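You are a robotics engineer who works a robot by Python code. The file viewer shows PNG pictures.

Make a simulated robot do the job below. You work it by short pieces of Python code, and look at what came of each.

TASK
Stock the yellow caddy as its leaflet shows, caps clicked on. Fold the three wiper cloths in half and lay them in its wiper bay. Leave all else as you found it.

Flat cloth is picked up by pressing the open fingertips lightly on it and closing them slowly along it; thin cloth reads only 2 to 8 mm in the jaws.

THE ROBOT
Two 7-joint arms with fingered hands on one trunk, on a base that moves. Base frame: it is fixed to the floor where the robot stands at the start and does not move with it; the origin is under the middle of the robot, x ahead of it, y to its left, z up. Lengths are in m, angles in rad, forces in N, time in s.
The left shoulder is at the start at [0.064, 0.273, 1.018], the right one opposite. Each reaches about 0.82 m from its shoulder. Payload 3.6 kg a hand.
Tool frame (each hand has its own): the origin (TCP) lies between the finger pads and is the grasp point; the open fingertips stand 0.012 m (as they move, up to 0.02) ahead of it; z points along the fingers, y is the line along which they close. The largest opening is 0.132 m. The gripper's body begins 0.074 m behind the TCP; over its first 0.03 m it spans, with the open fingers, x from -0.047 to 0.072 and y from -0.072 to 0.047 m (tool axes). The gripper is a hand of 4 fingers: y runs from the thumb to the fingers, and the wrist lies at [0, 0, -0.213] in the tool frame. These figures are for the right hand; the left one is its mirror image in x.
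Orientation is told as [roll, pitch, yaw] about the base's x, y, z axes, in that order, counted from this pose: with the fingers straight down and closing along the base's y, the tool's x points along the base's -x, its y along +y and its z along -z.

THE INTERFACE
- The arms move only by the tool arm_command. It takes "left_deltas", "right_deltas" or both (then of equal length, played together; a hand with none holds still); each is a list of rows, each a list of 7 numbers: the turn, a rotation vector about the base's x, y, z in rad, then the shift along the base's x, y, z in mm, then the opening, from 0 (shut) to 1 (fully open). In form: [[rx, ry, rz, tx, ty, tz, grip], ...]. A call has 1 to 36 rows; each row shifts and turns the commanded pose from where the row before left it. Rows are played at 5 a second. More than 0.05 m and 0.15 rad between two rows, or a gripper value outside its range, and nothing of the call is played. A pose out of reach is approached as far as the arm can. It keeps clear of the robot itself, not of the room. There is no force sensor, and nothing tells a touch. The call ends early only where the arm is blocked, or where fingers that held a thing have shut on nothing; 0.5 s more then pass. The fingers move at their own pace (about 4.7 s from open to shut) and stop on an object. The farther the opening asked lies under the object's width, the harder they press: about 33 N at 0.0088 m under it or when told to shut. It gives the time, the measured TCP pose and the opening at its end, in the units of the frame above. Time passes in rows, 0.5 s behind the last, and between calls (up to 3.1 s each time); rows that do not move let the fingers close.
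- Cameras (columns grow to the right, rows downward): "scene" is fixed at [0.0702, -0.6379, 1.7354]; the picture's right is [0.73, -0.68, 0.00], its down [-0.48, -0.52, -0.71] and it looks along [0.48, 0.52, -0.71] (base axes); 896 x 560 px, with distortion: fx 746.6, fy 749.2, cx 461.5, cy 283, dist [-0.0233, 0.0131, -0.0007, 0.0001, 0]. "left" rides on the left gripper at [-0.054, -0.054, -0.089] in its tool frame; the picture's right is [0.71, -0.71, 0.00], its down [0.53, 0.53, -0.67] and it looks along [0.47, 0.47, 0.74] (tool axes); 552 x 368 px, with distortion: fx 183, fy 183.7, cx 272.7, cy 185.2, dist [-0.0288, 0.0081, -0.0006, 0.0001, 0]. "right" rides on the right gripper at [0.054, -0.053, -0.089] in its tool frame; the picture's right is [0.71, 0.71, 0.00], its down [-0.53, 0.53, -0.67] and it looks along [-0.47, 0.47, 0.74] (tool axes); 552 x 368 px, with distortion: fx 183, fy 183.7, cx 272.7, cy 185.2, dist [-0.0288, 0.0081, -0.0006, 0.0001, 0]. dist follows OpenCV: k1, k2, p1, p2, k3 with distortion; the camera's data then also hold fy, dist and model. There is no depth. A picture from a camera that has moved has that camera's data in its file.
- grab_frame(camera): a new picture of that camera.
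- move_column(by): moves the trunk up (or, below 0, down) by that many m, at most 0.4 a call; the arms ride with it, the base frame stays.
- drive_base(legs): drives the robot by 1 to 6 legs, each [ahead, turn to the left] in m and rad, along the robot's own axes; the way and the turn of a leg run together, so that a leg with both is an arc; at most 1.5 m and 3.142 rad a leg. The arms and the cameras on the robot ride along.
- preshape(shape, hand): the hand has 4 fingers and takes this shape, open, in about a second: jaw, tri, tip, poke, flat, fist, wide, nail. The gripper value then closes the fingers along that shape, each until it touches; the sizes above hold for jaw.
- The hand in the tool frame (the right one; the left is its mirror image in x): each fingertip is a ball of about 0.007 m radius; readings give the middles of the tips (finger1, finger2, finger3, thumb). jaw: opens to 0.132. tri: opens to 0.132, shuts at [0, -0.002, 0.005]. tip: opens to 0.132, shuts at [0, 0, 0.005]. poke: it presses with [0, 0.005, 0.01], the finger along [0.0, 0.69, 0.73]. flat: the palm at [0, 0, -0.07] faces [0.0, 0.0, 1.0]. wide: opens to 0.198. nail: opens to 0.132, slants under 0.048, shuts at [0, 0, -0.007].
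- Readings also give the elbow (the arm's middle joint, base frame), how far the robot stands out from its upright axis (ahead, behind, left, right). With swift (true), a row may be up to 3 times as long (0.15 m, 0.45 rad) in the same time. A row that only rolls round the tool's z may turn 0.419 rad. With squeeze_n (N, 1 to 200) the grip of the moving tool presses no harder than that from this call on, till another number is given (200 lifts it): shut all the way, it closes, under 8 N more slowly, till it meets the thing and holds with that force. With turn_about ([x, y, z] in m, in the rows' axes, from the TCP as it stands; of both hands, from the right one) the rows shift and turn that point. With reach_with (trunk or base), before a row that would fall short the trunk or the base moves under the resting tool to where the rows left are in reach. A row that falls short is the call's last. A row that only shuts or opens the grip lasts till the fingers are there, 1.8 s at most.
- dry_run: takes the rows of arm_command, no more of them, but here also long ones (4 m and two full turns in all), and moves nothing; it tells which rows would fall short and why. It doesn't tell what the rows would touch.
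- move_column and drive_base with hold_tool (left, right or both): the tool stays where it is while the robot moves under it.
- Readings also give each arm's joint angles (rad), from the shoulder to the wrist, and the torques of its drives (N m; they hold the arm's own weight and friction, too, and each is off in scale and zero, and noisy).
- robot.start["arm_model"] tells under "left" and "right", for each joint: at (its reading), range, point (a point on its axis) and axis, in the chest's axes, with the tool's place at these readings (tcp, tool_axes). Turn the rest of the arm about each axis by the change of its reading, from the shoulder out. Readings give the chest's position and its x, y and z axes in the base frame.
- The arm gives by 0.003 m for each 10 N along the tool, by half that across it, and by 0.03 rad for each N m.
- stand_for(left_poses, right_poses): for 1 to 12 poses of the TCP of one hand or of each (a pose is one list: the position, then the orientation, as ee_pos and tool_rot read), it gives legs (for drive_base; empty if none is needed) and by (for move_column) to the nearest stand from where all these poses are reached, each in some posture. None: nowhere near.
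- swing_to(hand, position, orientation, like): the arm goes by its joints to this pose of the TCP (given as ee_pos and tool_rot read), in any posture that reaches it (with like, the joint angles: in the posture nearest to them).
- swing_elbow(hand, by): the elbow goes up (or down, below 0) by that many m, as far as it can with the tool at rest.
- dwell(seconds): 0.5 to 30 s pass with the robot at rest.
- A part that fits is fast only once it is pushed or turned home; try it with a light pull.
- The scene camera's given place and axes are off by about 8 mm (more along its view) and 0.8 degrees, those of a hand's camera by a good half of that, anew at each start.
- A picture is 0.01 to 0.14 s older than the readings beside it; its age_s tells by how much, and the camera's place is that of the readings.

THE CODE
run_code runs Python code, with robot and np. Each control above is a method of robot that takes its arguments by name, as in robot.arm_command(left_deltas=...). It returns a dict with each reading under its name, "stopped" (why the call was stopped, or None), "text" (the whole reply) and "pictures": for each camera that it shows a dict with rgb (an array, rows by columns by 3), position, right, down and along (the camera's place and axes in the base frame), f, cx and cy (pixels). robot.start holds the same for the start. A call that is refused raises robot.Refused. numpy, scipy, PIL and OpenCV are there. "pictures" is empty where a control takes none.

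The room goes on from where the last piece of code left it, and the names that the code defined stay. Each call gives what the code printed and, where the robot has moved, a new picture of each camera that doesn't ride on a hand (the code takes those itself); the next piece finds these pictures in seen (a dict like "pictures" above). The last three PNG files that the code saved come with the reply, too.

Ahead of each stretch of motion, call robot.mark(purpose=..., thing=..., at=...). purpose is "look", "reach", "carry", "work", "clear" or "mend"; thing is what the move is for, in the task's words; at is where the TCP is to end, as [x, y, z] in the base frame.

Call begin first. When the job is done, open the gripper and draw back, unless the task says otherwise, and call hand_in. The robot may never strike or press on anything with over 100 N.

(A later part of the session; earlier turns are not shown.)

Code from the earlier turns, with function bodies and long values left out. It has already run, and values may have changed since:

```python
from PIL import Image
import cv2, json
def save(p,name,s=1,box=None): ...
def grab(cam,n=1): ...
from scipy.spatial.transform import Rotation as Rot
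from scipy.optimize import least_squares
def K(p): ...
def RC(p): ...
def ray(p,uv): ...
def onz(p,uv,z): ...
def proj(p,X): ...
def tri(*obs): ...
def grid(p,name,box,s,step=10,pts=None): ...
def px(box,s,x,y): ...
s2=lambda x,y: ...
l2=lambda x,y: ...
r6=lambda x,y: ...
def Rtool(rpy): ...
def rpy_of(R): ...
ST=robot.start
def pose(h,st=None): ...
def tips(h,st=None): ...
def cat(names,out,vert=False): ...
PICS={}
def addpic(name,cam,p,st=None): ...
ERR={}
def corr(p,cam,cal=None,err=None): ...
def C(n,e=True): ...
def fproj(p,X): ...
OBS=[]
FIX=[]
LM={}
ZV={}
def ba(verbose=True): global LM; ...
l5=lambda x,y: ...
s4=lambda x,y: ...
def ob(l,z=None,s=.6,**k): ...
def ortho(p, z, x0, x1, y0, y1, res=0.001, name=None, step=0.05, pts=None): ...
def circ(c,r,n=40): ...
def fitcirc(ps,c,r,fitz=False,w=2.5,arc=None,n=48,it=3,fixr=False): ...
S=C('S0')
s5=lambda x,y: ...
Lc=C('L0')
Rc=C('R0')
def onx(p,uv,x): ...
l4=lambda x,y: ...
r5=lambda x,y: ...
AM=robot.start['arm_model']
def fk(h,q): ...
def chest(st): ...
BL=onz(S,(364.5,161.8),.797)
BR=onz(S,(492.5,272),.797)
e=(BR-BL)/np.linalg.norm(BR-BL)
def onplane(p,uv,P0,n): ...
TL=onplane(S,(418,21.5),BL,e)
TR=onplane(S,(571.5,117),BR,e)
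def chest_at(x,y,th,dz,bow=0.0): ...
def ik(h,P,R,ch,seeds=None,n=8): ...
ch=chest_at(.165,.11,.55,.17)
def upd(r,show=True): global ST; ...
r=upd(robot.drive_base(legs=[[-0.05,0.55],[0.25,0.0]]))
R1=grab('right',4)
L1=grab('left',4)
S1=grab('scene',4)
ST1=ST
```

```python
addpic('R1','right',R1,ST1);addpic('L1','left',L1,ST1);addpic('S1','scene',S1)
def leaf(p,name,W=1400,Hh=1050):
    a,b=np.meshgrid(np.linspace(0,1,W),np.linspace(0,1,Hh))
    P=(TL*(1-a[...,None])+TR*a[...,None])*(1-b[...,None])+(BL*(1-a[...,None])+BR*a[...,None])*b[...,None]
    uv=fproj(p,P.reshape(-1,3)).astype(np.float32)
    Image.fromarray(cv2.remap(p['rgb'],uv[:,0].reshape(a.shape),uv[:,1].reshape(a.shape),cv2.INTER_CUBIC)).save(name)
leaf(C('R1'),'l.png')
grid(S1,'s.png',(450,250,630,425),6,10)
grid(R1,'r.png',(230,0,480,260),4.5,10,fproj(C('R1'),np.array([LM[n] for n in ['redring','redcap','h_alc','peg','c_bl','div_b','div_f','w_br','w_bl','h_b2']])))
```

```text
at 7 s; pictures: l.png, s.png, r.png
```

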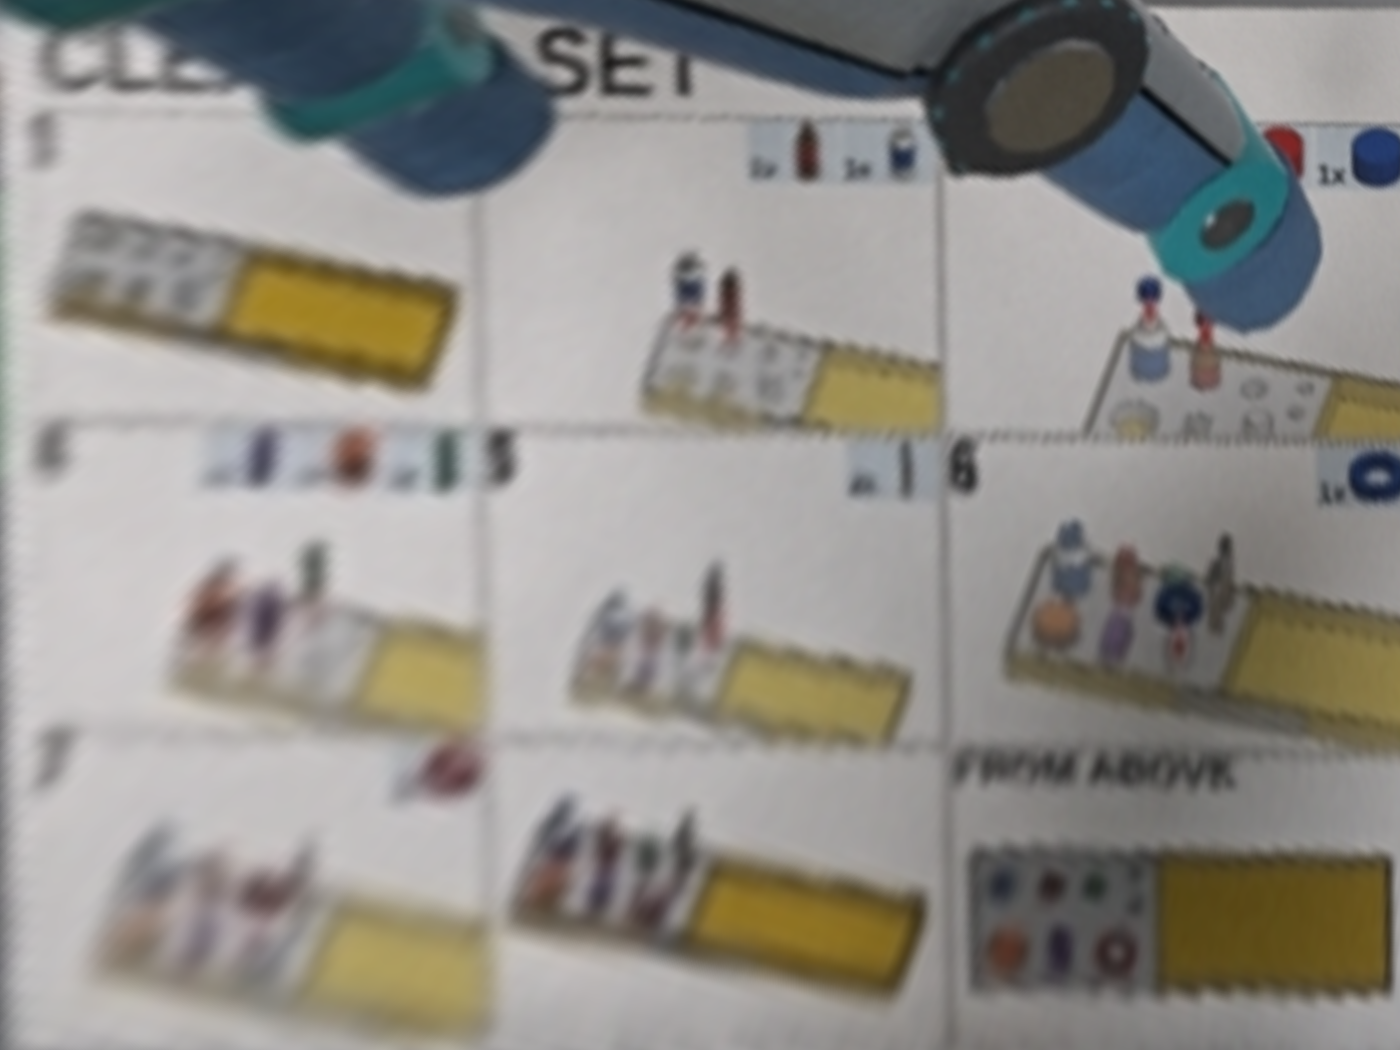

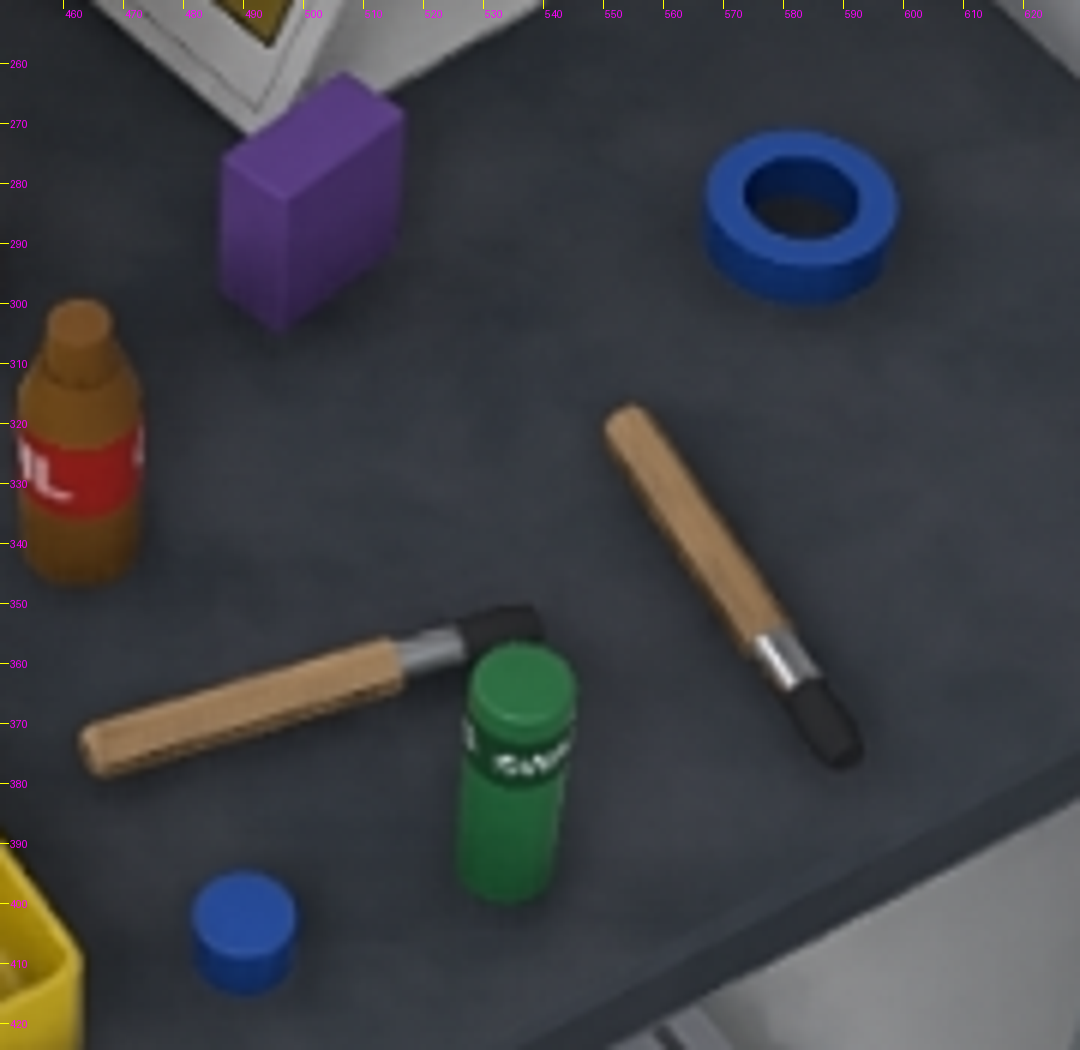

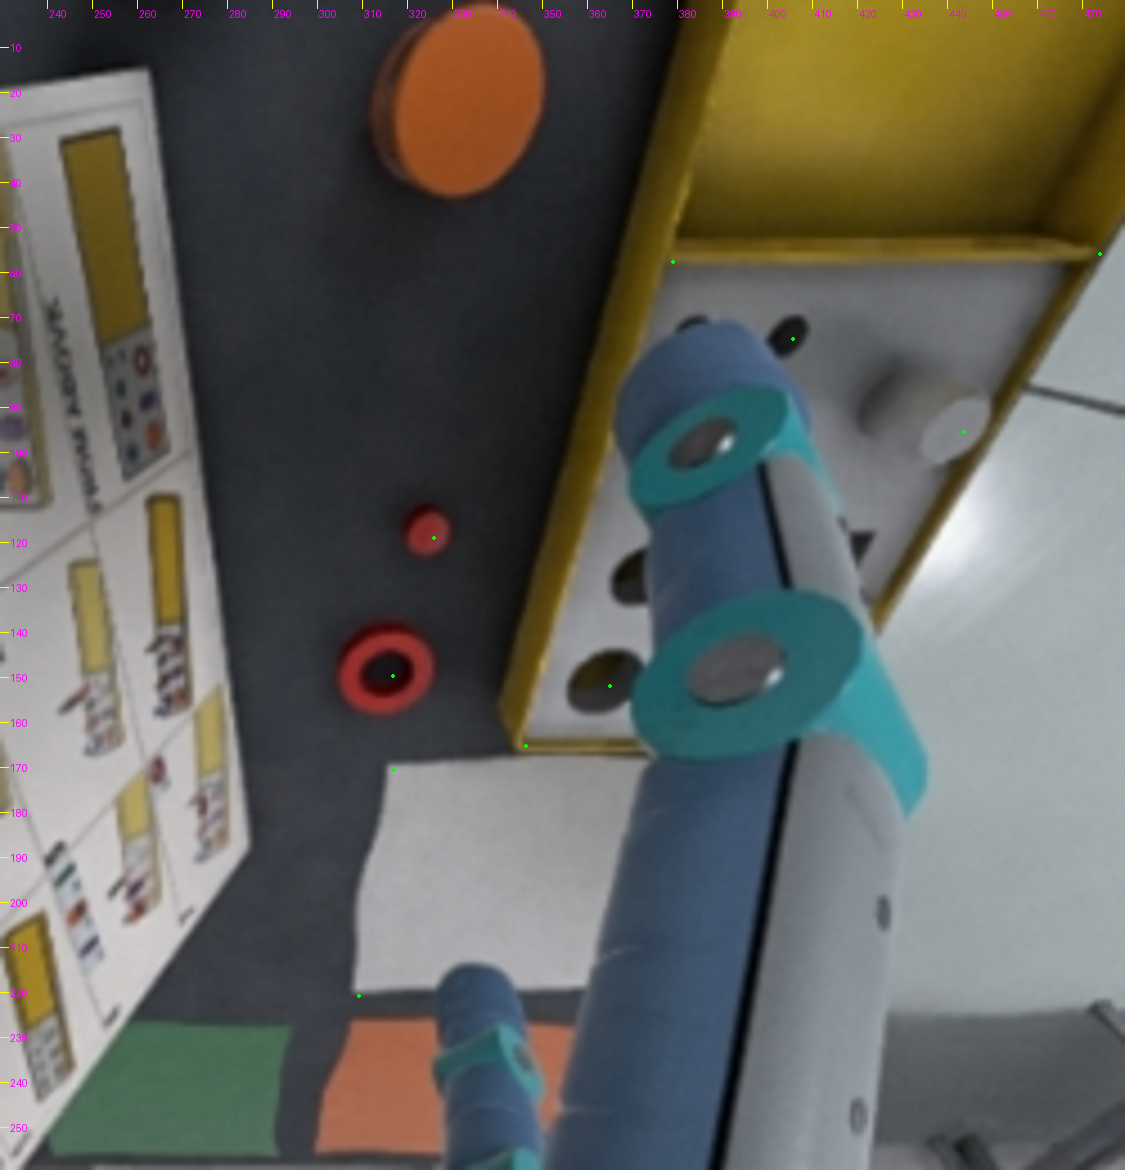

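```python
RAD=dict(h_alc=.0219,h_grease=.0268,h_oil=.0169,h_green=.0134,h_b1=.0085,h_b2=.0085,peg=.0131,redring=.0273,redcap=.0106,bluecap=.013,grease=.0262,alc=.0106,oil=.0083,bluering=.0273,green=.013)
def autoob(pic,n,w=3,s=.3,arc=None,guess=None,r=None,force=False):
    p=C(pic);g=LM[n] if guess is None else guess
    c,r,e,k=fitcirc([p],g,r or RAD[n],w=w,arc=arc,fixr=arc is not None)
    uv=fproj(p,c)[0];ok=e<.2 and abs(r-RAD[n])<.0012
    print(pic,n,c,r,e,k,'OK' if ok else 'rej',uv-fproj(p,g)[0])
    if ok or force:
        OBS[:]=[o for o in OBS if not(o[0]==pic and o[1]==n)];OBS.append((pic,n,uv,s))
    return c
s6=lambda x,y:px((450,250),6,x,y);r45=lambda x,y:px((230,0),4.5,x,y)
LM['grease']=np.array([.6452,.047,.8485]);LM['alc']=np.array([.8756,-.2564,.8996])
LM['bluering']=onz(S,s6(801,198),.812);LM['green']=onz(S,s6(523,683),.868)
for n in['h_alc','h_grease','h_oil','h_green','h_b1','h_b2','redring','redcap','bluecap','grease','oil']: autoob('S0',n)
for n in['h_grease','h_oil','h_green','h_b1','h_b2','peg','redring','redcap']: autoob('L0',n)
for n in['bluecap','bluering','green']: autoob('R0',n)
for n in['bluering','green']: autoob('S1',n)
for n in['grease','redring','redcap','peg','h_b2']: autoob('R1',n)
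autoob('R1','h_alc')
for n in['h_grease','h_b2','peg']: autoob('L1',n)
ob('c_bl',R1=r45(518,747));ob('w_br',R1=r45(387,764));ob('w_bl',R1=r45(353,992))
ob('lf_r','tab',R1=r45(149,69),S1=s6(252,137));ob('lf_l','tab',R1=r45(249,850),S0=s4(1018,570))
ob('w_fl',L1=l2(425,174));ob('w_fr',L1=l2(622,165));ob('o_fl',L1=l2(187,175));ob('o_fr',L1=l2(377,180));ob('c_fl',L1=l2(668,160))
ob('pu1','pu',S1=s6(222,156));ob('pu2','pu',S1=s6(345,70));ob('pu3','pu',S1=s6(405,112),R0=r6(538,678),s=1);ob('pu4','pu',S1=s6(287,198));ob('pu1',R0=r6(632,632),s=1)
ba()
for n in LM: print(n,LM[n])
```

```text
S0 h_alc [0.5647 0.3186 0.8344] 0.0219 0.1 48 OK [0.044  0.1356]
S0 h_grease [0.4806 0.333  0.8344] 0.0269 0.1 48 OK [-0.3095  0.0478]
S0 h_oil [0.551  0.2561 0.8345] 0.0168 0.11 48 OK [-0.1325  0.0703]
S0 h_green [0.5391 0.2011 0.8345] 0.0133 0.11 48 OK [ 0.1391 -0.019 ]
S0 h_b1 [0.5445 0.1447 0.8345] 0.0085 0.11 48 OK [0.1449 0.0099]
S0 h_b2 [0.5032 0.1537 0.8345] 0.0085 0.09 48 OK [ 0.2294 -0.045 ]
S0 redring [0.6833 0.2949 0.8174] 0.0272 0.09 48 OK [-0.3294  0.4093]
S0 redcap [0.6564 0.2171 0.8148] 0.0106 0.1 48 OK [0.0567 0.1627]
S0 bluecap [ 0.556  -0.184   0.8072] 0.0129 0.1 48 OK [0.1521 0.0545]
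S0 grease [0.6437 0.0441 0.8485] 0.0285 0.49 48 rej [0.4425 1.3214]
S0 oil [ 0.6163 -0.0595  0.8823] 0.0083 0.1 48 OK [-0.0809  0.1066]
L0 h_grease [0.4806 0.3331 0.8344] 0.0267 0.09 48 OK [0.0883 0.2345]
L0 h_oil [0.5508 0.2565 0.8345] 0.0169 0.1 48 OK [0.1272 0.485 ]
L0 h_green [0.5386 0.2017 0.8345] 0.0135 0.1 48 OK [-0.0807  0.4225]
L0 h_b1 [0.5437 0.1453 0.8345] 0.0085 0.1 48 OK [0.1097 0.6844]
L0 h_b2 [0.5025 0.1542 0.8345] 0.0084 0.11 48 OK [-0.0085  0.4188]
L0 peg [0.4466 0.1938 0.8744] 0.013 0.21 48 rej [0.1336 0.4994]
L0 redring [0.6836 0.2974 0.8174] 0.0271 0.08 48 OK [0.3179 1.7564]
L0 redcap [0.6563 0.2179 0.8148] 0.0106 0.1 48 OK [0.1375 0.5144]
R0 bluecap [ 0.5559 -0.183   0.8072] 0.013 0.09 48 OK [0.2274 0.2316]
R0 bluering [ 0.8468 -0.1179  0.812 ] 0.0271 0.2 48 rej [-0.0048  0.1291]
R0 green [ 0.6231 -0.2107  0.868 ] 0.0129 0.2 48 rej [0.0525 0.5097]
S1 bluering [ 0.8464 -0.1184  0.812 ] 0.0272 0.1 48 OK [ 0.1182 -0.0399]
S1 green [ 0.622  -0.2121  0.868 ] 0.0126 0.12 48 OK [0.1521 0.1987]
R1 grease [0.6429 0.0428 0.8485] 0.0262 0.11 48 OK [ 1.3914 -3.7288]
R1 redring [0.6879 0.2935 0.8174] 0.0271 0.1 48 OK [-1.3467 -0.3709]
R1 redcap [0.6591 0.215  0.8148] 0.0107 0.11 48 OK [-1.1063 -0.8099]
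R1 peg [0.4509 0.1921 0.8744] 0.0125 0.1 48 OK [-1.8257 -0.2537]
R1 h_b2 [0.5054 0.152  0.8345] 0.0077 0.11 48 OK [-1.1632 -0.7576]
R1 h_alc [0.5685 0.316  0.8344] 0.0212 0.11 48 OK [-1.3341 -0.7149]
L1 h_grease [0.4803 0.3361 0.8344] 0.0267 0.1 48 OK [-1.675   0.8796]
L1 h_b2 [0.5031 0.1572 0.8345] 0.0085 0.12 48 OK [-1.9567  0.4553]
L1 peg [0.448  0.1981 0.8744] 0.0144 0.3 48 rej [-2.5261  0.3044]
S1 lf_r [0.6736 1.7124]
R0 pu3 [-3.1684 -1.8218]
R0 pu1 [0.6768 1.9781]
cost 31.137671852479638 {'scene': array([ 0.0048,  0.004 ,  0.0063, -0.004 , -0.0018,  0.0064]), 'left': array([-0.0011,  0.    ,  0.0006, -0.0016, -0.0018,  0.0053]), 'right': array([-0.0014, -0.0002,  0.0025, -0.0018,  0.0019,  0.0016])} {'ins': np.float64(0.8351112399784489), 'pu': np.float64(0.8555818249308027), 'rim': np.float64(0.8418334624017006), 'tab': np.float64(0.803031718512965)}
L0 [ 0.0013 -0.0012  0.0015  0.0004  0.0004 -0.0021]
R0 [-0.0019  0.0011 -0.0003 -0.0015  0.0002 -0.0019]
R1 [-0.0004  0.0017 -0.0008  0.0023  0.0014  0.0033]
L1 [ 0.0005 -0.0009  0.0004 -0.0011 -0.0007  0.0004]
bluecap [ 0.5533 -0.1856  0.8112]
bristle [ 0.7067 -0.2525  0.8022]
brushend [ 0.5645 -0.1172  0.8055]
c_bl [0.6143 0.3481 0.8418]
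c_br [ 0.499  -0.1835  0.8418]
c_fl [0.4446 0.3856 0.8419]
c_fr [ 0.3276 -0.1458  0.8418]
div_b [0.5611 0.111  0.8418]
div_f [0.3929 0.1476 0.8418]
h_alc [0.5651 0.3195 0.8351]
h_b1 [0.5442 0.1454 0.8351]
h_b2 [0.5031 0.1545 0.8351]
h_grease [0.4809 0.3341 0.8351]
h_green [0.5391 0.202  0.8351]
h_oil [0.5513 0.2569 0.8351]
o_fl [0.563  0.9749 0.803 ]
oil [ 0.6153 -0.06    0.8833]
peg [0.4478 0.1945 0.8744]
redcap [0.6566 0.2179 0.8154]
redring [0.6849 0.2982 0.8161]
slot1 [0.4427 0.2828 0.8351]
slot2 [0.4945 0.2719 0.8351]
slot3 [0.4885 0.2465 0.8351]
slot4 [0.4377 0.258  0.8351]
stand [ 0.9449 -0.0121  0.803 ]
t_bl [1.1706 0.8605 0.803 ]
t_br [ 0.9096 -0.3239  0.803 ]
t_fl [0.5326 1.0038 0.803 ]
t_fr [ 0.2794 -0.1874  0.803 ]
w_bl [0.7344 0.6207 0.803 ]
w_br [0.6863 0.3779 0.803 ]
w_fl [0.4887 0.6761 0.803 ]
w_fr [0.4402 0.4316 0.803 ]
o_fr [0.4982 0.7385 0.803 ]
grease [0.6523 0.043  0.8939]
alc [ 0.8756 -0.2564  0.8996]
bluering [ 0.9886 -0.0217  0.6419]
green [ 0.5986 -0.2299  0.9037]
lf_l [0.7929 0.4299 0.803 ]
lf_r [0.7527 0.0105 0.8031]
pu1 [ 0.7048 -0.0228  0.8556]
pu2 [ 0.7543 -0.0217  0.8556]
pu3 [ 0.7536 -0.0427  0.8556]
pu4 [ 0.7065 -0.0462  0.8556]
at 7 s; pictures: none, as the robot has not moved
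```

```python
CMD={h:[*pose(h),1.0] for h in('left','right')}
def resync(h): CMD[h][0],CMD[h][1]=pose(h)
def G(w): return float(np.clip(w/.132,0,1))
def Ry(yaw): return Rtool([0,0,yaw])
def path(h,wps,step=.04,astep=.12,blend=.04,n=None,ease=True):
    # wps: list of (pos,R or None,grip or None)
    P=[CMD[h][0]];Rs=[CMD[h][1]];Gs=[CMD[h][2]]
    for w in wps:
        w=list(w)+[None]*(3-len(w))
        P.append(np.array(w[0],float) if w[0] is not None else P[-1]);Rs.append(w[1] if w[1] is not None else Rs[-1]);Gs.append(w[2] if w[2] is not None else Gs[-1])
    P=np.array(P);m=len(P)-1
    def at(s):
        i=min(int(s),m-1);f=s-i;p=P[i]+(P[i+1]-P[i])*f
        for j in range(1,m):
            la=np.linalg.norm(P[j]-P[j-1]);lb=np.linalg.norm(P[j+1]-P[j])
            if la<1e-6 or lb<1e-6: continue
            a=min(blend/la,.5);b=min(blend/lb,.5)
            if j-a<s<j+b:
                t=.5*(s-(j-a))/a if s<j else .5+.5*(s-j)/b
                A=P[j]+(P[j-1]-P[j])*a;B=P[j]+(P[j+1]-P[j])*b;p=(1-t)**2*A+2*t*(1-t)*P[j]+t*t*B
        rv=Rot.from_matrix(Rs[i+1]@Rs[i].T).as_rotvec()
        return p,Rot.from_rotvec(rv*f).as_matrix()@Rs[i],Gs[i]+(Gs[i+1]-Gs[i])*f
    ss=np.linspace(0,m,60*m+1);q=[at(s) for s in ss]
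    cost=np.r_[0,np.cumsum([max(np.linalg.norm(b[0]-a[0])/step,Rot.from_matrix(b[1]@a[1].T).magnitude()/astep,abs(b[2]-a[2])/.06,1e-9) for a,b in zip(q,q[1:])])]
    N=n or max(1,int(np.ceil(cost[-1]+(1 if ease and cost[-1]>2 else 0))))
    w=np.ones(N)
    if ease and N>=4: w[0]=w[-1]=.5
    cs=np.cumsum(w)/w.sum()*cost[-1]
    out=[at(s) for s in np.interp(cs,cost,ss)];out[-1]=(P[-1],Rs[-1],Gs[-1])
    return out
def torows(h,pts):
    p,R=CMD[h][:2];rows=[]
    for a,b,g in pts:
        rows.append([*map(float,Rot.from_matrix(b@R.T).as_rotvec()),*map(float,(a-p)*1000),float(np.clip(g,0,1))]);p,R=a,b
    return rows
def play(pts,dry=False,**k):
    # pts: dict hand -> list of poses
    N=max(len(v) for v in pts.values())
    pts={h:v+[v[-1]]*(N-len(v)) for h,v in pts.items()}
    for i in range(0,N,36):
        rows={h+'_deltas':torows(h,v[i:i+36]) for h,v in pts.items()}
        if dry:
            print(N,robot.dry_run(**rows)['text']);return
        r=robot.arm_command(**rows,**k);upd(r,False)
        for h,v in pts.items(): CMD[h]=list(v[i:i+36][-1])
        if r['stopped']:
            print('STOPPED',r['stopped']);break
    for h in pts:
        p,R=pose(h);print(h,'t',r['t'],'at',p,'err mm',((p-CMD[h][0])*1000).round(1),'rot err',Rot.from_matrix(R@CMD[h][1].T).as_rotvec().round(3),'w',r[h+'_gripper_width'],'q',np.round(r[h+'_joint angles'],2))
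    if r['stopped']:
        print(r['text'])
        for h in pts: resync(h)
        raise RuntimeError('stopped')
    return r
def go(h,wps,dry=False,hold=0,squeeze_n=None,**k):
    pts=path(h,wps,**k);pts+= [pts[-1]]*hold
    return play({h:pts},dry,**({'squeeze_n':squeeze_n} if squeeze_n else {}))
def snap(name,cam,n=4):
    p=grab(cam,n);addpic(name,cam,p,ST);PICS[name]['st']=ST;return C(name)
YAW=np.radians(32.7)
wp=[((.80,-.17,1.13),Ry(YAW),G(.09)),((.8745,-.257,1.02),None,G(.07)),((.8745,-.257,.945),None,None)]
go('right',wp,dry=True)
robot.mark(purpose='reach',thing='alcohol bottle',at=[.8745,-.257,.945])
go('right',wp)
print(ST['right_fingertips'])
p=snap('R2','right');s=snap('S2','scene')
grid(p,'r.png',(100,0,450,300),3.5,20,np.r_[fproj(p,np.array([LM['alc']])),fproj(p,tips('right'))])
grid(s,'s.png',(600,160,780,350),5,10,fproj(s,tips('right')))
```

```text
14 every row is in reach
right fingertips at the last pose, as now bent (base frame): [[0.814, -0.296, 0.942], [0.835, -0.197, 0.942], [0.935, -0.219, 0.942], [0.914, -0.319, 0.942]]
right t 10.4 at [ 0.8746 -0.2578  0.9466] err mm [ 0.1 -0.8  1.6] rot err [0.002 0.001 0.003] w 0.0701 q [ 1.06  1.62 -1.29  1.12  1.86 -1.36 -1.87]
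[[0.0415, 0.0, 0.0049], [0.0008, 0.0423, 0.0047], [-0.0419, 0.0006, 0.0049], [-0.0002, -0.0424, 0.0051]]
at 10 s; pictures: scene, r.png, s.png
```

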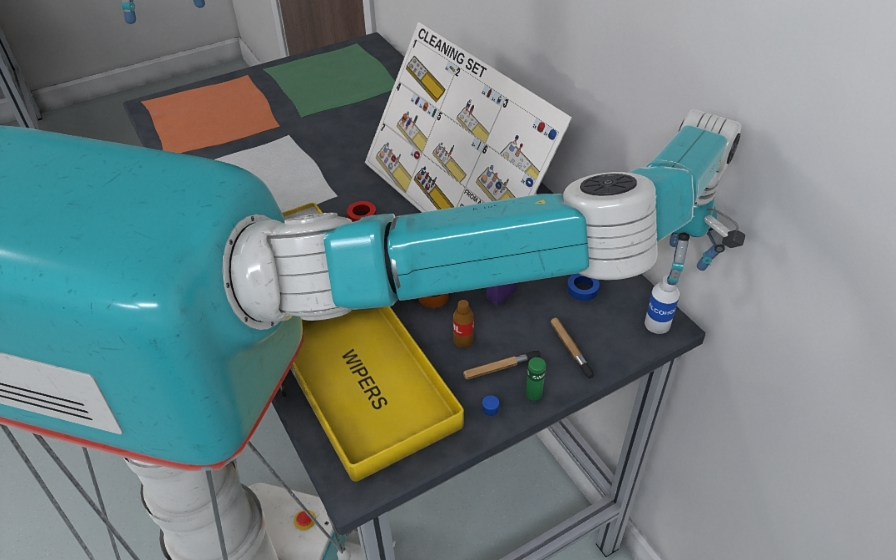

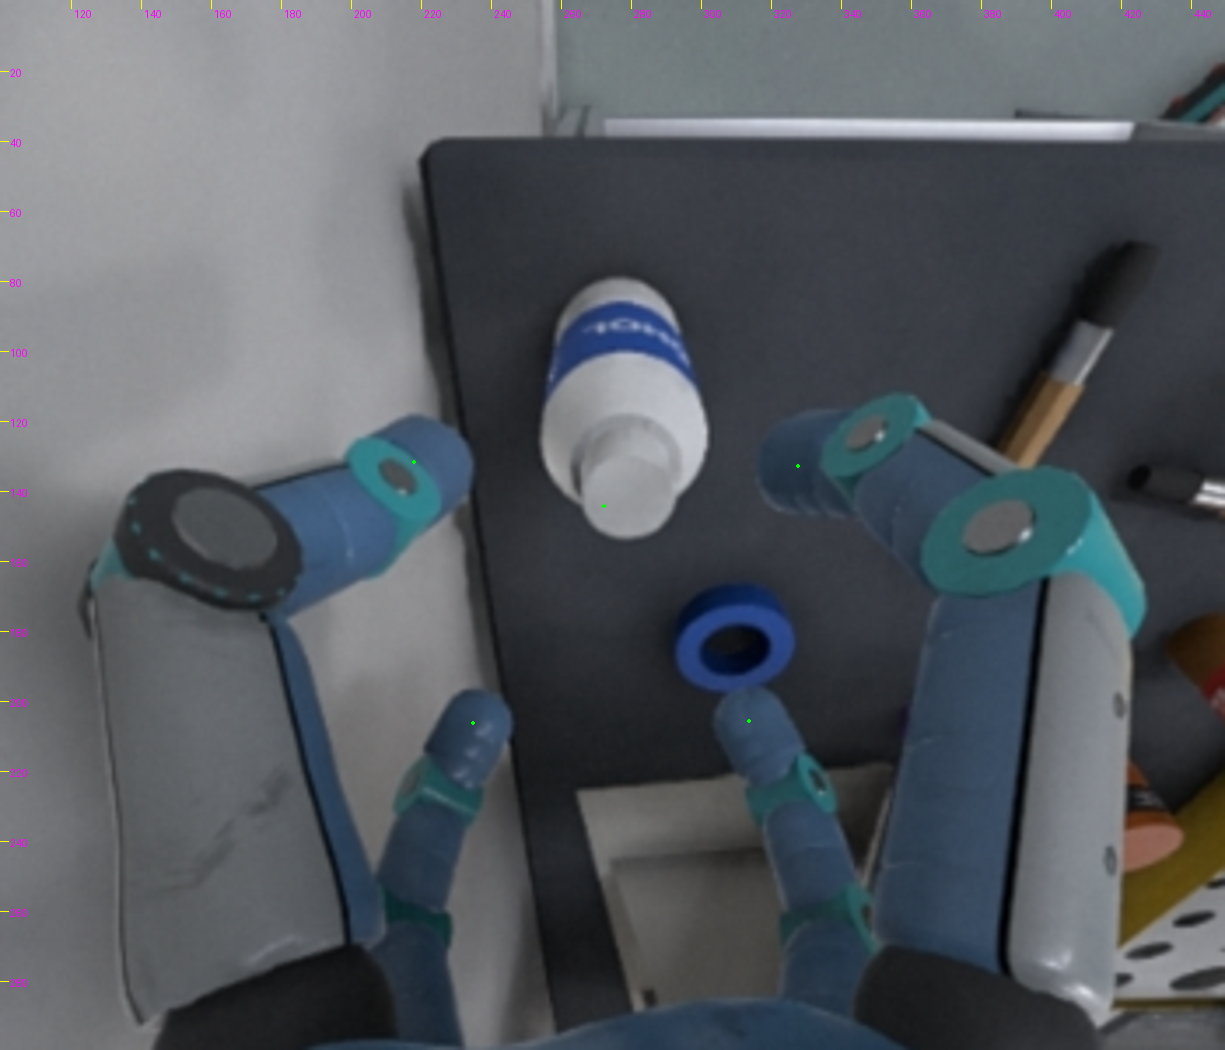

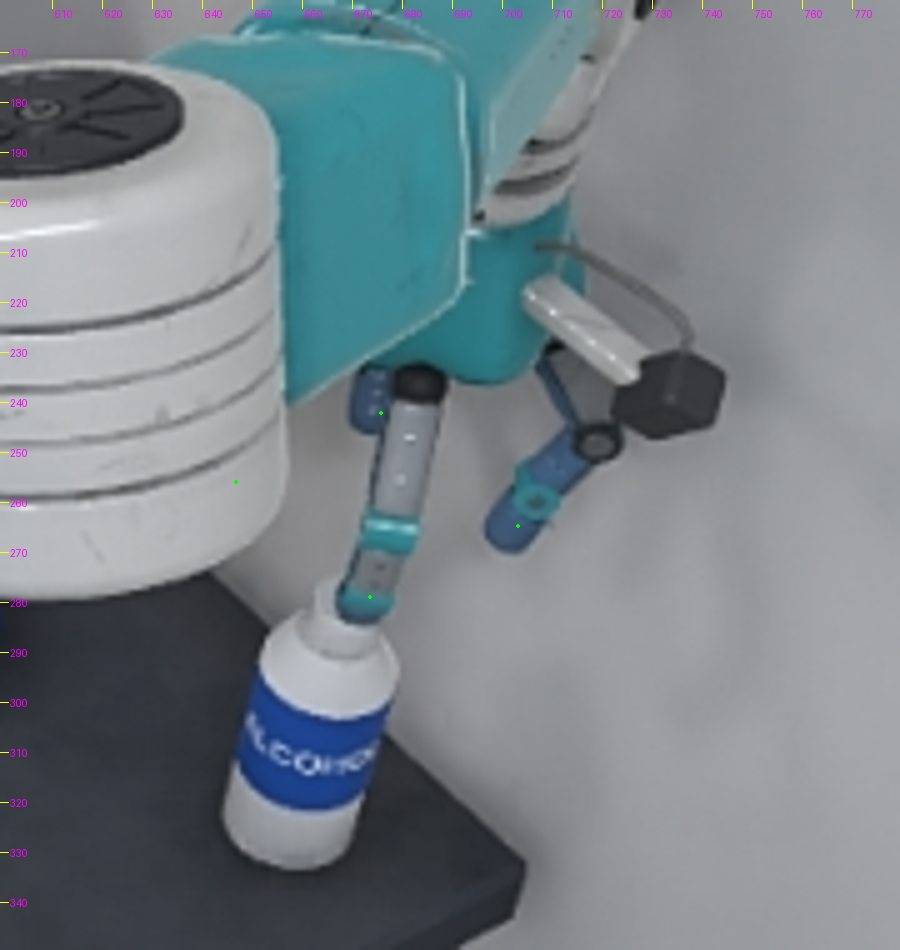

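```python
r35=lambda x,y:px((100,0),3.5,x,y);s5b=lambda x,y:px((600,160),5,x,y)
LM['alc']=tri((C('R2'),r35(628,496)),(C('S0'),s5(1347,152)))[0];print(LM['alc'])
LM['bluering']=tri((C('R2'),r35(734,648)),(C('S1'),s6(801,198)))[0];print(LM['bluering'])
autoob('R2','alc',arc=(30,170),force=True);autoob('S0','alc');autoob('R2','bluering');autoob('R0','bluering',force=True)
LM['grease']=tri((C('R1'),[o[2] for o in OBS if o[:2]==('R1','grease')][0]),(C('S0'),s5(162,126)))[0];autoob('S0','grease')
LM['green']=onz(C('S1'),s6(523,683),.868);autoob('R0','green',force=True)
for X,uv in zip(tips('right')[[0,2,3]],[s5b(365,598),s5b(372,410),s5b(510,528)]): FIX.append(('S2',X,np.array(uv),.7,'R2'))
for X,uv in zip(tips('right'),[r35(800,464),r35(750,720),r35(477,722),r35(421,464)]): FIX.append(('R2',X,np.array(uv),1.,True))
ob('t_br',R2=r35(424,140),s=1.5);ob('stand',R2=r35(577,790))
ob('bristle',R2=r35(1138,246),s=2)
OBS[:]=[o for o in OBS if o[:2] not in[('R0','pu3'),('S1','lf_r')]]
ba()
for n in ['alc','bluering','grease','green','oil','bluecap','redcap','redring','h_alc','pu1','peg']: print(n,LM[n])
p=C('R2',False);c=LM['alc']-ERR['R2'][:3]
print(fitcirc([p],[c[0],c[1],ZV['tab']],.02,arc=(210,310)))
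```

```text
[ 0.8694 -0.2597  0.9038]
[ 0.843  -0.121   0.8128]
R2 alc [ 0.8693 -0.2595  0.9038] 0.0106 0.1 48 OK [0.159  0.1867]
S0 alc [ 0.8701 -0.2591  0.9038] 0.0105 0.11 48 OK [-0.0719 -0.4296]
R2 bluering [ 0.8423 -0.1218  0.8128] 0.0273 0.11 48 OK [ 0.4198 -0.4434]
R0 bluering [ 0.8454 -0.1183  0.8128] 0.0271 0.19 48 OK [0.2731 0.6539]
S0 grease [0.6415 0.042  0.8518] 0.0285 0.5 48 rej [0.7955 1.295 ]
R0 green [ 0.6225 -0.2107  0.868 ] 0.013 0.15 48 OK [0.0153 0.577 ]
fix S0 [-1.6077  1.0848]
cost 23.581858698048556 {'scene': array([ 0.0024,  0.0032,  0.0048, -0.0046,  0.0007,  0.0045]), 'left': array([-0.0011,  0.0002,  0.0007,  0.0001, -0.0022,  0.0058]), 'right': array([-0.0018, -0.0005,  0.002 , -0.0043,  0.0003,  0.003 ])} {'ins': np.float64(0.834708737372697), 'pu': np.float64(0.8444486416182242), 'rim': np.float64(0.841312877034096), 'tab': np.float64(0.8005866597368446)}
L0 [ 0.001  -0.0014  0.0015  0.0001 -0.0005 -0.002 ]
R0 [-0.0017  0.0011 -0.0004 -0.0034  0.0011 -0.0004]
R1 [-0.0007  0.0002 -0.      0.0003  0.0014  0.0024]
L1 [ 0.0004 -0.0009  0.0002 -0.0016 -0.0006 -0.    ]
R2 [ 0.0006  0.0014 -0.0007  0.0032 -0.0004 -0.0021]
alc [ 0.8704 -0.2593  0.9057]
bluering [ 0.8444 -0.1205  0.8145]
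grease [-1.1645  0.5431 -6.6668]
green [ 0.6195 -0.2144  0.8719]
oil [ 0.616  -0.0601  0.883 ]
bluecap [ 0.5541 -0.1859  0.8107]
redcap [0.6571 0.2173 0.8151]
redring [0.6857 0.298  0.8152]
h_alc [0.5655 0.3191 0.8347]
pu1 [ 0.7138 -0.0147  0.8444]
peg [0.4479 0.1939 0.8743]
(array([ 0.8704, -0.2606,  0.8006]), np.float64(0.0214), 0.1, 48)
at 10 s; pictures: none, as the robot has not moved
```

```python
OBS[:]=[o for o in OBS if o[1]!='grease'];LM['grease']=np.array([.6425,.0435,.854])
robot.mark(purpose='reach',thing='alcohol bottle',at=[.870,-.2603,.868])
go('right',[((.870,-.2603,.92),None,G(.062)),((.870,-.2603,.868),None,G(.054))],step=.025)
go('right',[(None,None,0)],n=1,squeeze_n=15)
print(ST['right_fingertips'])
p=snap('R3','right');save(p,'r.png',4,(130,60,420,300))
```

```text
right t 11.8 at [ 0.8696 -0.2603  0.8695] err mm [-0.4  0.   1.5] rot err [0.002 0.001 0.005] w 0.0544 q [ 0.91  1.54 -1.3   1.1   1.87 -1.2  -1.88]
right t 13.2 at [ 0.8697 -0.2605  0.8694] err mm [-0.3 -0.2  1.4] rot err [0.    0.    0.005] w 0.0355 q [ 0.91  1.54 -1.3   1.1   1.87 -1.2  -1.88]
[[0.0258, -0.0006, 0.0047], [0.0004, 0.0256, 0.0048], [-0.0245, -0.0001, 0.0053], [0.0002, -0.0225, 0.0045]]
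at 13 s; pictures: scene, r.png
```

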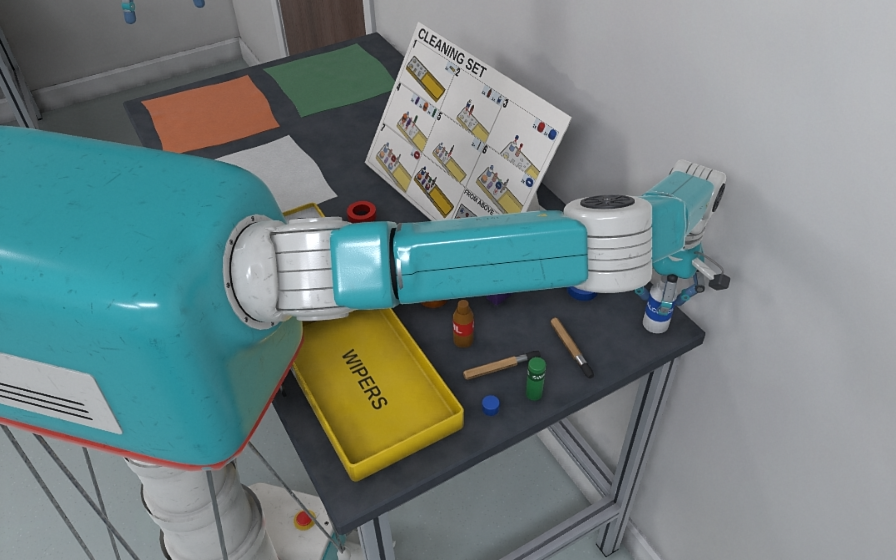

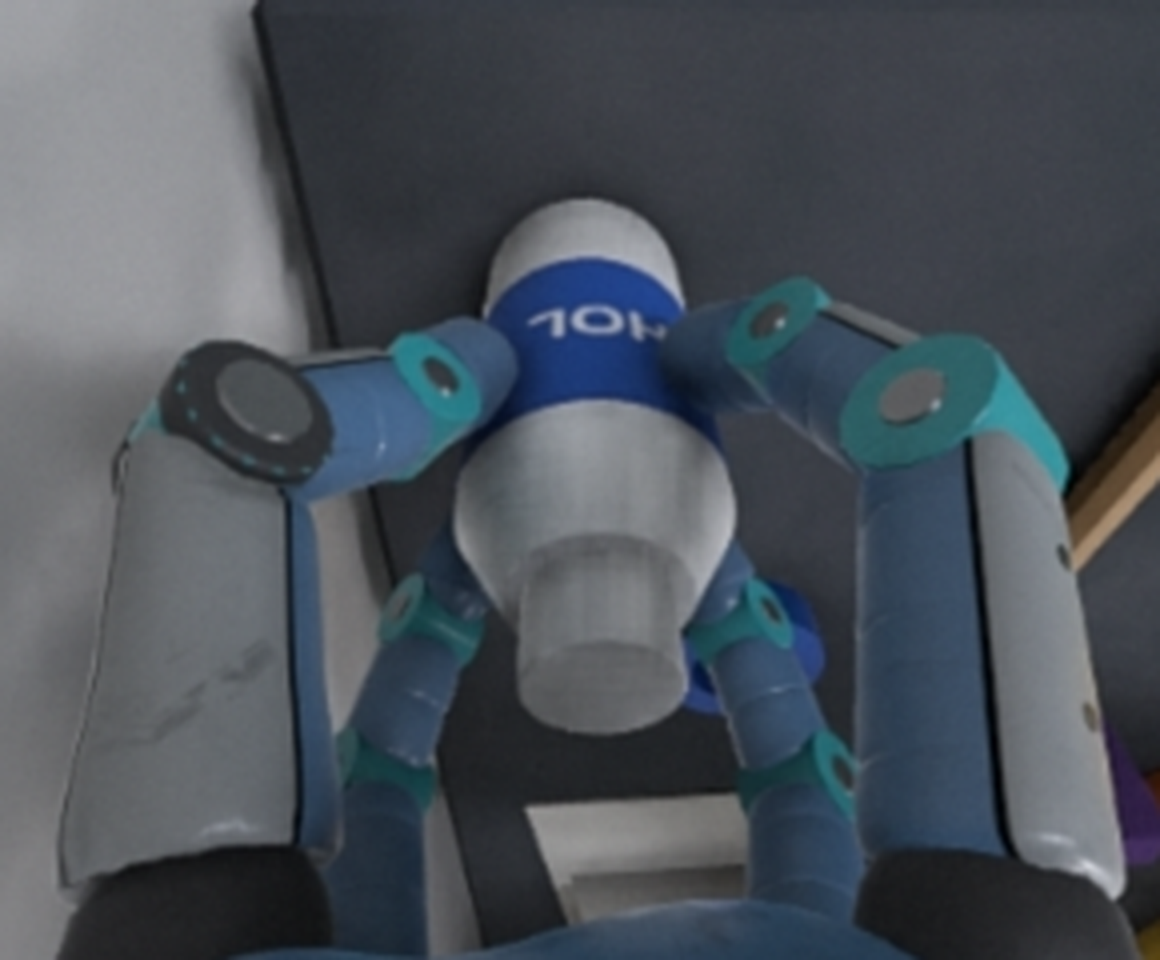

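```python
wp=[((.870,-.2603,.995),),((.66,.0,1.0),),((.565,.319,.985),),((.565,.319,.94),)]
go('right',wp,dry=True)
robot.mark(purpose='carry',thing='alcohol bottle',at=[.565,.319,.873])
go('right',wp,blend=.06)
print(ST['right_fingertips'])
p=snap('R4','right');l=snap('L4','left')
grid(p,'r.png',(130,0,450,280),4,20,fproj(p,np.concatenate([circ(LM[n],RAD[n],16) for n in['h_alc','h_oil','h_green','h_grease']])))
save(l,'l.png',2)
```

```text
22 every row is in reach
right fingertips at the last pose, as now bent (base frame): [[0.543, 0.304, 0.937], [0.551, 0.34, 0.937], [0.585, 0.331, 0.937], [0.578, 0.299, 0.937]]
right t 19.0 at [0.5654 0.3183 0.9419] err mm [ 0.4 -0.7  1.9] rot err [ 0.     0.    -0.001] w 0.0352 q [ 1.54  0.47 -1.33  1.53  1.57 -1.51 -0.22]
[[0.0258, -0.0006, 0.0047], [0.0004, 0.0256, 0.0048], [-0.0245, -0.0001, 0.0053], [0.0002, -0.0225, 0.0045]]
at 19 s; pictures: scene, r.png, l.png
```

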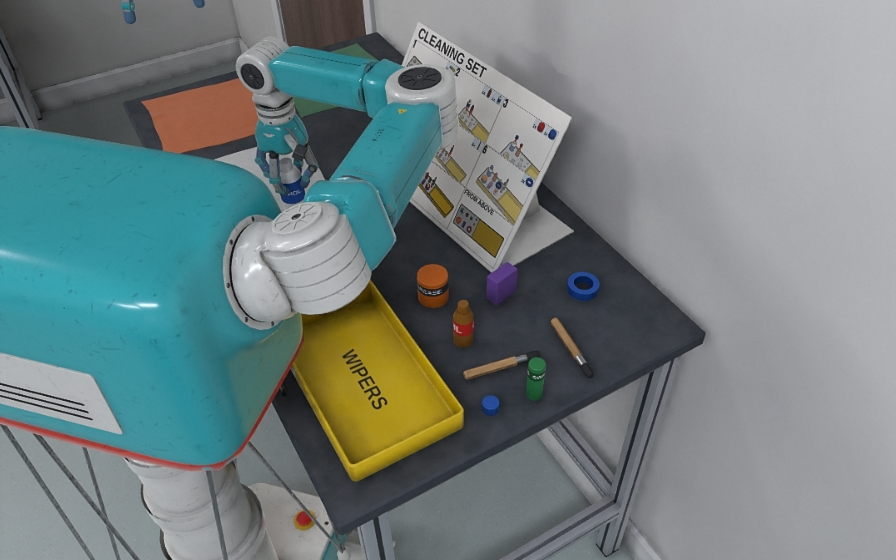

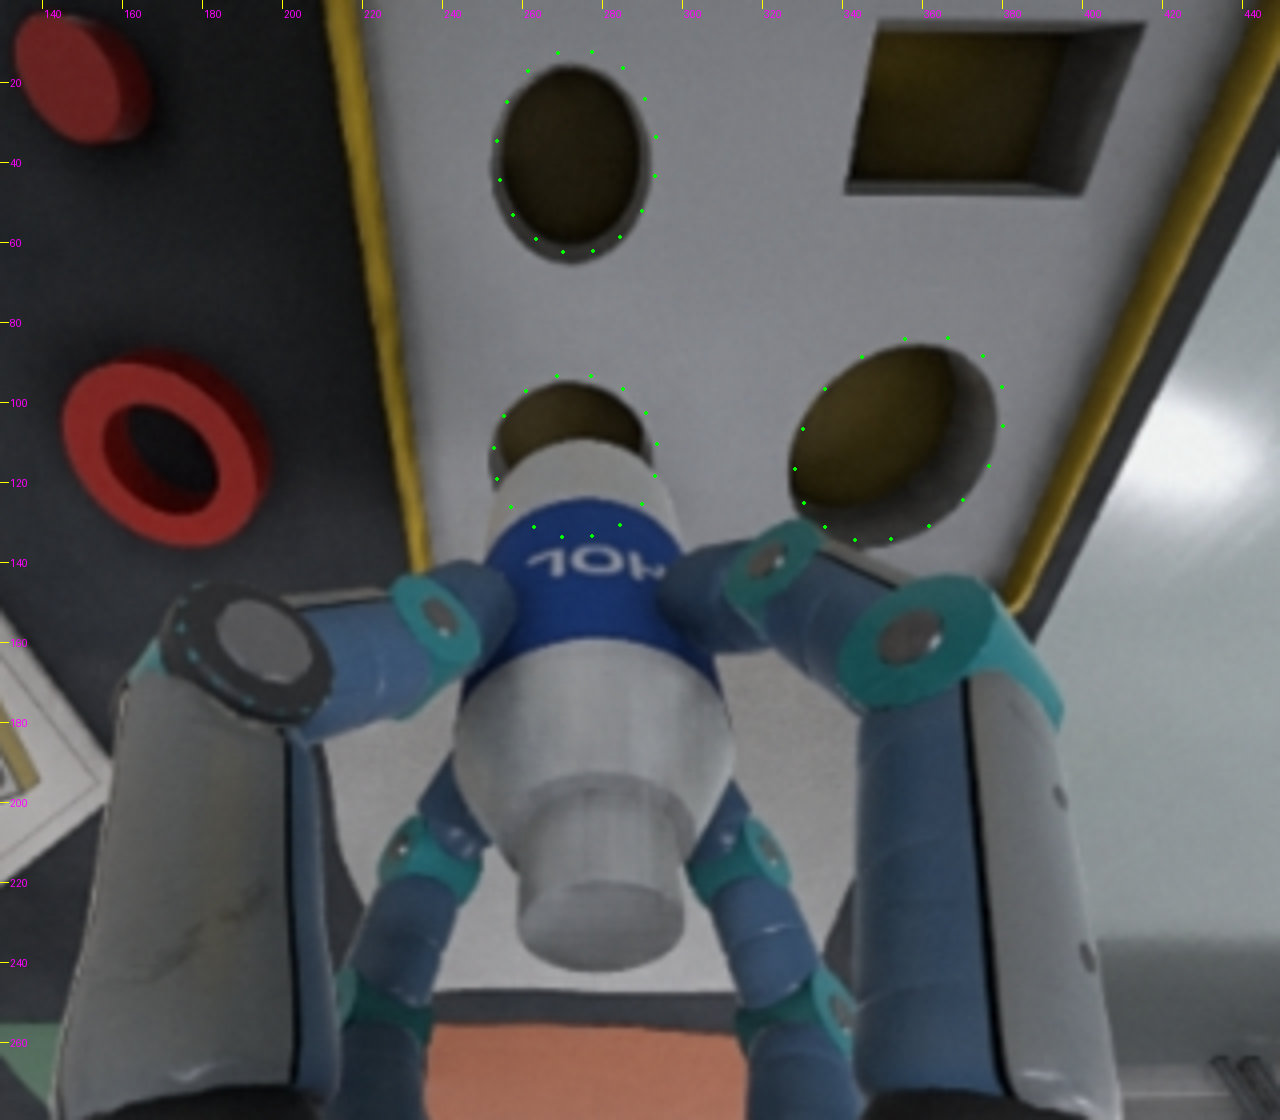

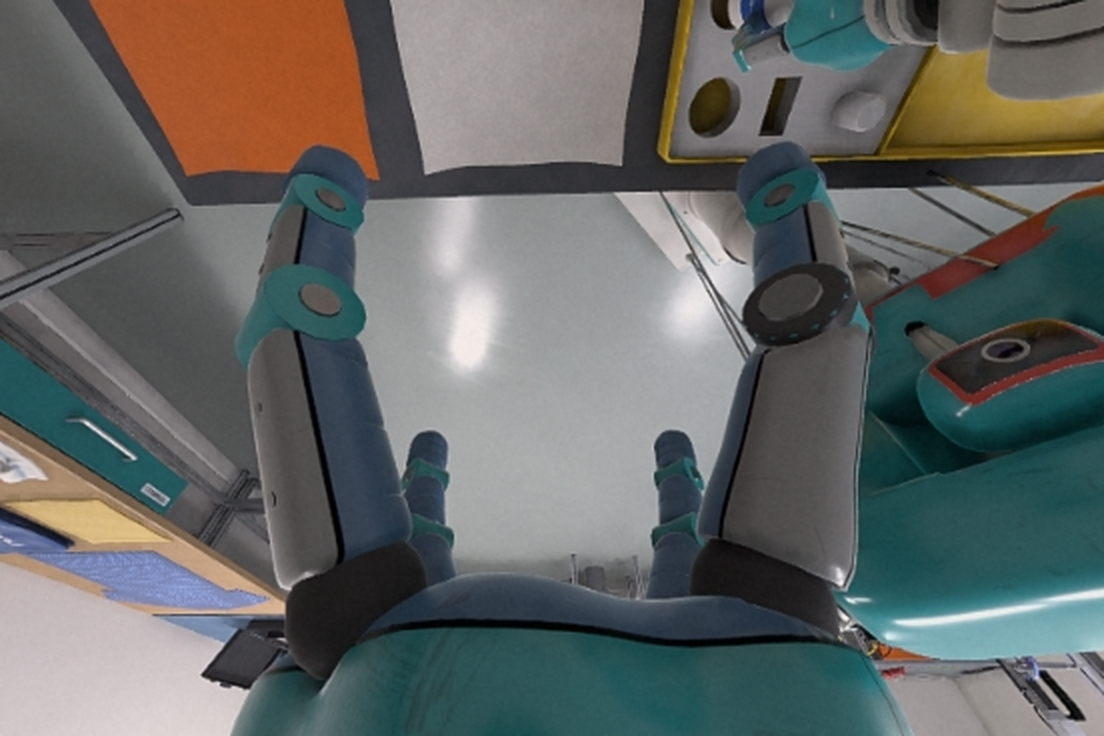

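```python
r4=lambda x,y:px((130,0),4,x,y)
sh=np.array([0.0008,0.002,0])
for n in['h_oil','h_grease','redring','redcap']: autoob('R4',n,guess=LM[n]+sh,w=3.5)
autoob('R4','h_alc',guess=LM['h_alc']+sh,arc=(180,320),w=2)
ob('slot1',R4=r4(1084,196));ob('slot2',R4=r4(844,193));ob('slot3',R4=r4(877,23));ob('slot4',R4=r4(1147,22))
ba()
p=C('R4')
print('hole',LM['h_alc'],'tcp true',pose('right')[0]+ERR['R4'][:3])
zt=pose('right')[0][2]+ERR['R4'][2]
for dz in(.066,.069,.072):
    print(dz,fitcirc([p],[.5635,.319,zt-dz],.02,arc=(200,320),w=2),fitcirc([p],[.5635,.319,zt-dz],.02,arc=(200,320),w=2,fixr=True))
for dz in(.033,.036,.039):
    print(dz,fitcirc([p],[.562,.319,zt+dz],.0106,arc=(0,160),w=3))
```

```text
R4 h_oil [0.5532 0.2583 0.8347] 0.0168 0.11 48 OK [-0.9752  0.1789]
R4 h_grease [0.483  0.3352 0.8347] 0.027 0.1 48 OK [-1.0046 -0.0585]
R4 redring [0.6864 0.2995 0.8152] 0.027 0.1 48 OK [-0.1562 -0.3909]
R4 redcap [0.658  0.2194 0.8151] 0.0105 0.11 48 OK [-0.0255  0.2327]
R4 h_alc [0.5673 0.3206 0.8347] 0.0219 0.1 48 OK [-0.9508 -0.233 ]
fix S0 [-1.6305  1.0159]
cost 25.825637477135206 {'scene': array([ 0.0022,  0.0029,  0.0045, -0.0048,  0.001 ,  0.0051]), 'left': array([-0.0011,  0.0002,  0.0007,  0.0001, -0.0025,  0.0059]), 'right': array([-0.0016, -0.0005,  0.0019, -0.0042, -0.0006,  0.0024])} {'ins': np.float64(0.8341494326616302), 'pu': np.float64(0.8439890859078756), 'rim': np.float64(0.840832768136136), 'tab': np.float64(0.8001860344931102)}
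L0 [ 0.0015 -0.0009  0.0013  0.0002 -0.0003 -0.0023]
R0 [-0.0016  0.0012 -0.0005 -0.0033  0.0014 -0.0006]
R1 [-0.0005  0.0006 -0.0001  0.0006  0.0013  0.0017]
L1 [ 0.0007 -0.0005  0.0001 -0.0011 -0.0012 -0.0001]
R2 [ 0.0008  0.0012 -0.0008  0.0033 -0.0003 -0.0023]
R4 [-0.0011 -0.0012  0.0005 -0.0004 -0.0005  0.0013]
hole [0.5663 0.3197 0.8341] tcp true [0.5643 0.3171 0.9424]
0.066 (array([0.5632, 0.3183, 0.8764]), np.float64(0.0208), 0.11, 48) (array([0.5631, 0.3174, 0.8764]), 0.02, 0.12, 48)
0.069 (array([0.5635, 0.3197, 0.8734]), np.float64(0.0212), 0.11, 48) (array([0.5633, 0.3184, 0.8734]), 0.02, 0.1, 48)
0.072 (array([0.5638, 0.3212, 0.8704]), np.float64(0.0216), 0.1, 48) (array([0.5635, 0.3194, 0.8704]), 0.02, 0.21, 48)
0.033 (array([0.5631, 0.3251, 0.9754]), np.float64(0.0108), 0.08, 48)
0.036 (array([0.5623, 0.3204, 0.9784]), np.float64(0.0104), 0.1, 48)
0.039 (array([0.562 , 0.321 , 0.9814]), np.float64(0.0097), 0.13, 48)
at 19 s; pictures: none, as the robot has not moved
```

```python
def rel(h,d,R=None,g=None): return (CMD[h][0]+np.array(d),R,g)
go('right',[rel('right',(.003,.0002,-.033))],step=.015)
p=snap('R5','right')
for n in['h_grease','redring','h_oil']: autoob('R5',n,guess=LM[n]+[.001,.001,0],w=3)
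ba(False);p=C('R5');print(ERR['R5'],LM['h_alc'])
zt=pose('right')[0][2]+ERR['R5'][2]
print(fitcirc([p],[.566,.3195,zt-.069],.0207,arc=(200,320),w=1.5,fixr=True))
grid(p,'r.png',(230,90,320,160),12,10,fproj(p,circ(LM['h_alc'],.0219,40)))
```

```text
right t 20.3 at [0.5682 0.3183 0.9087] err mm [ 0.2 -0.9  1.7] rot err [-0.003  0.001 -0.001] w 0.0352 q [ 1.49  0.45 -1.38  1.51  1.52 -1.45 -0.24]
R5 h_grease [0.4831 0.3354 0.8341] 0.0272 0.11 45 OK [-0.5587  0.2931]
R5 redring [0.6874 0.2995 0.8145] 0.0272 0.09 48 OK [-0.124  -0.1355]
R5 h_oil [0.5536 0.258  0.8342] 0.017 0.11 48 OK [-0.5249  0.161 ]
[-0.0011 -0.0007  0.0001 -0.0006 -0.0004  0.0008] [0.5666 0.32   0.834 ]
(array([0.5662, 0.3199, 0.8398]), 0.0207, 0.15, 48)
at 20 s; pictures: scene, r.png
```

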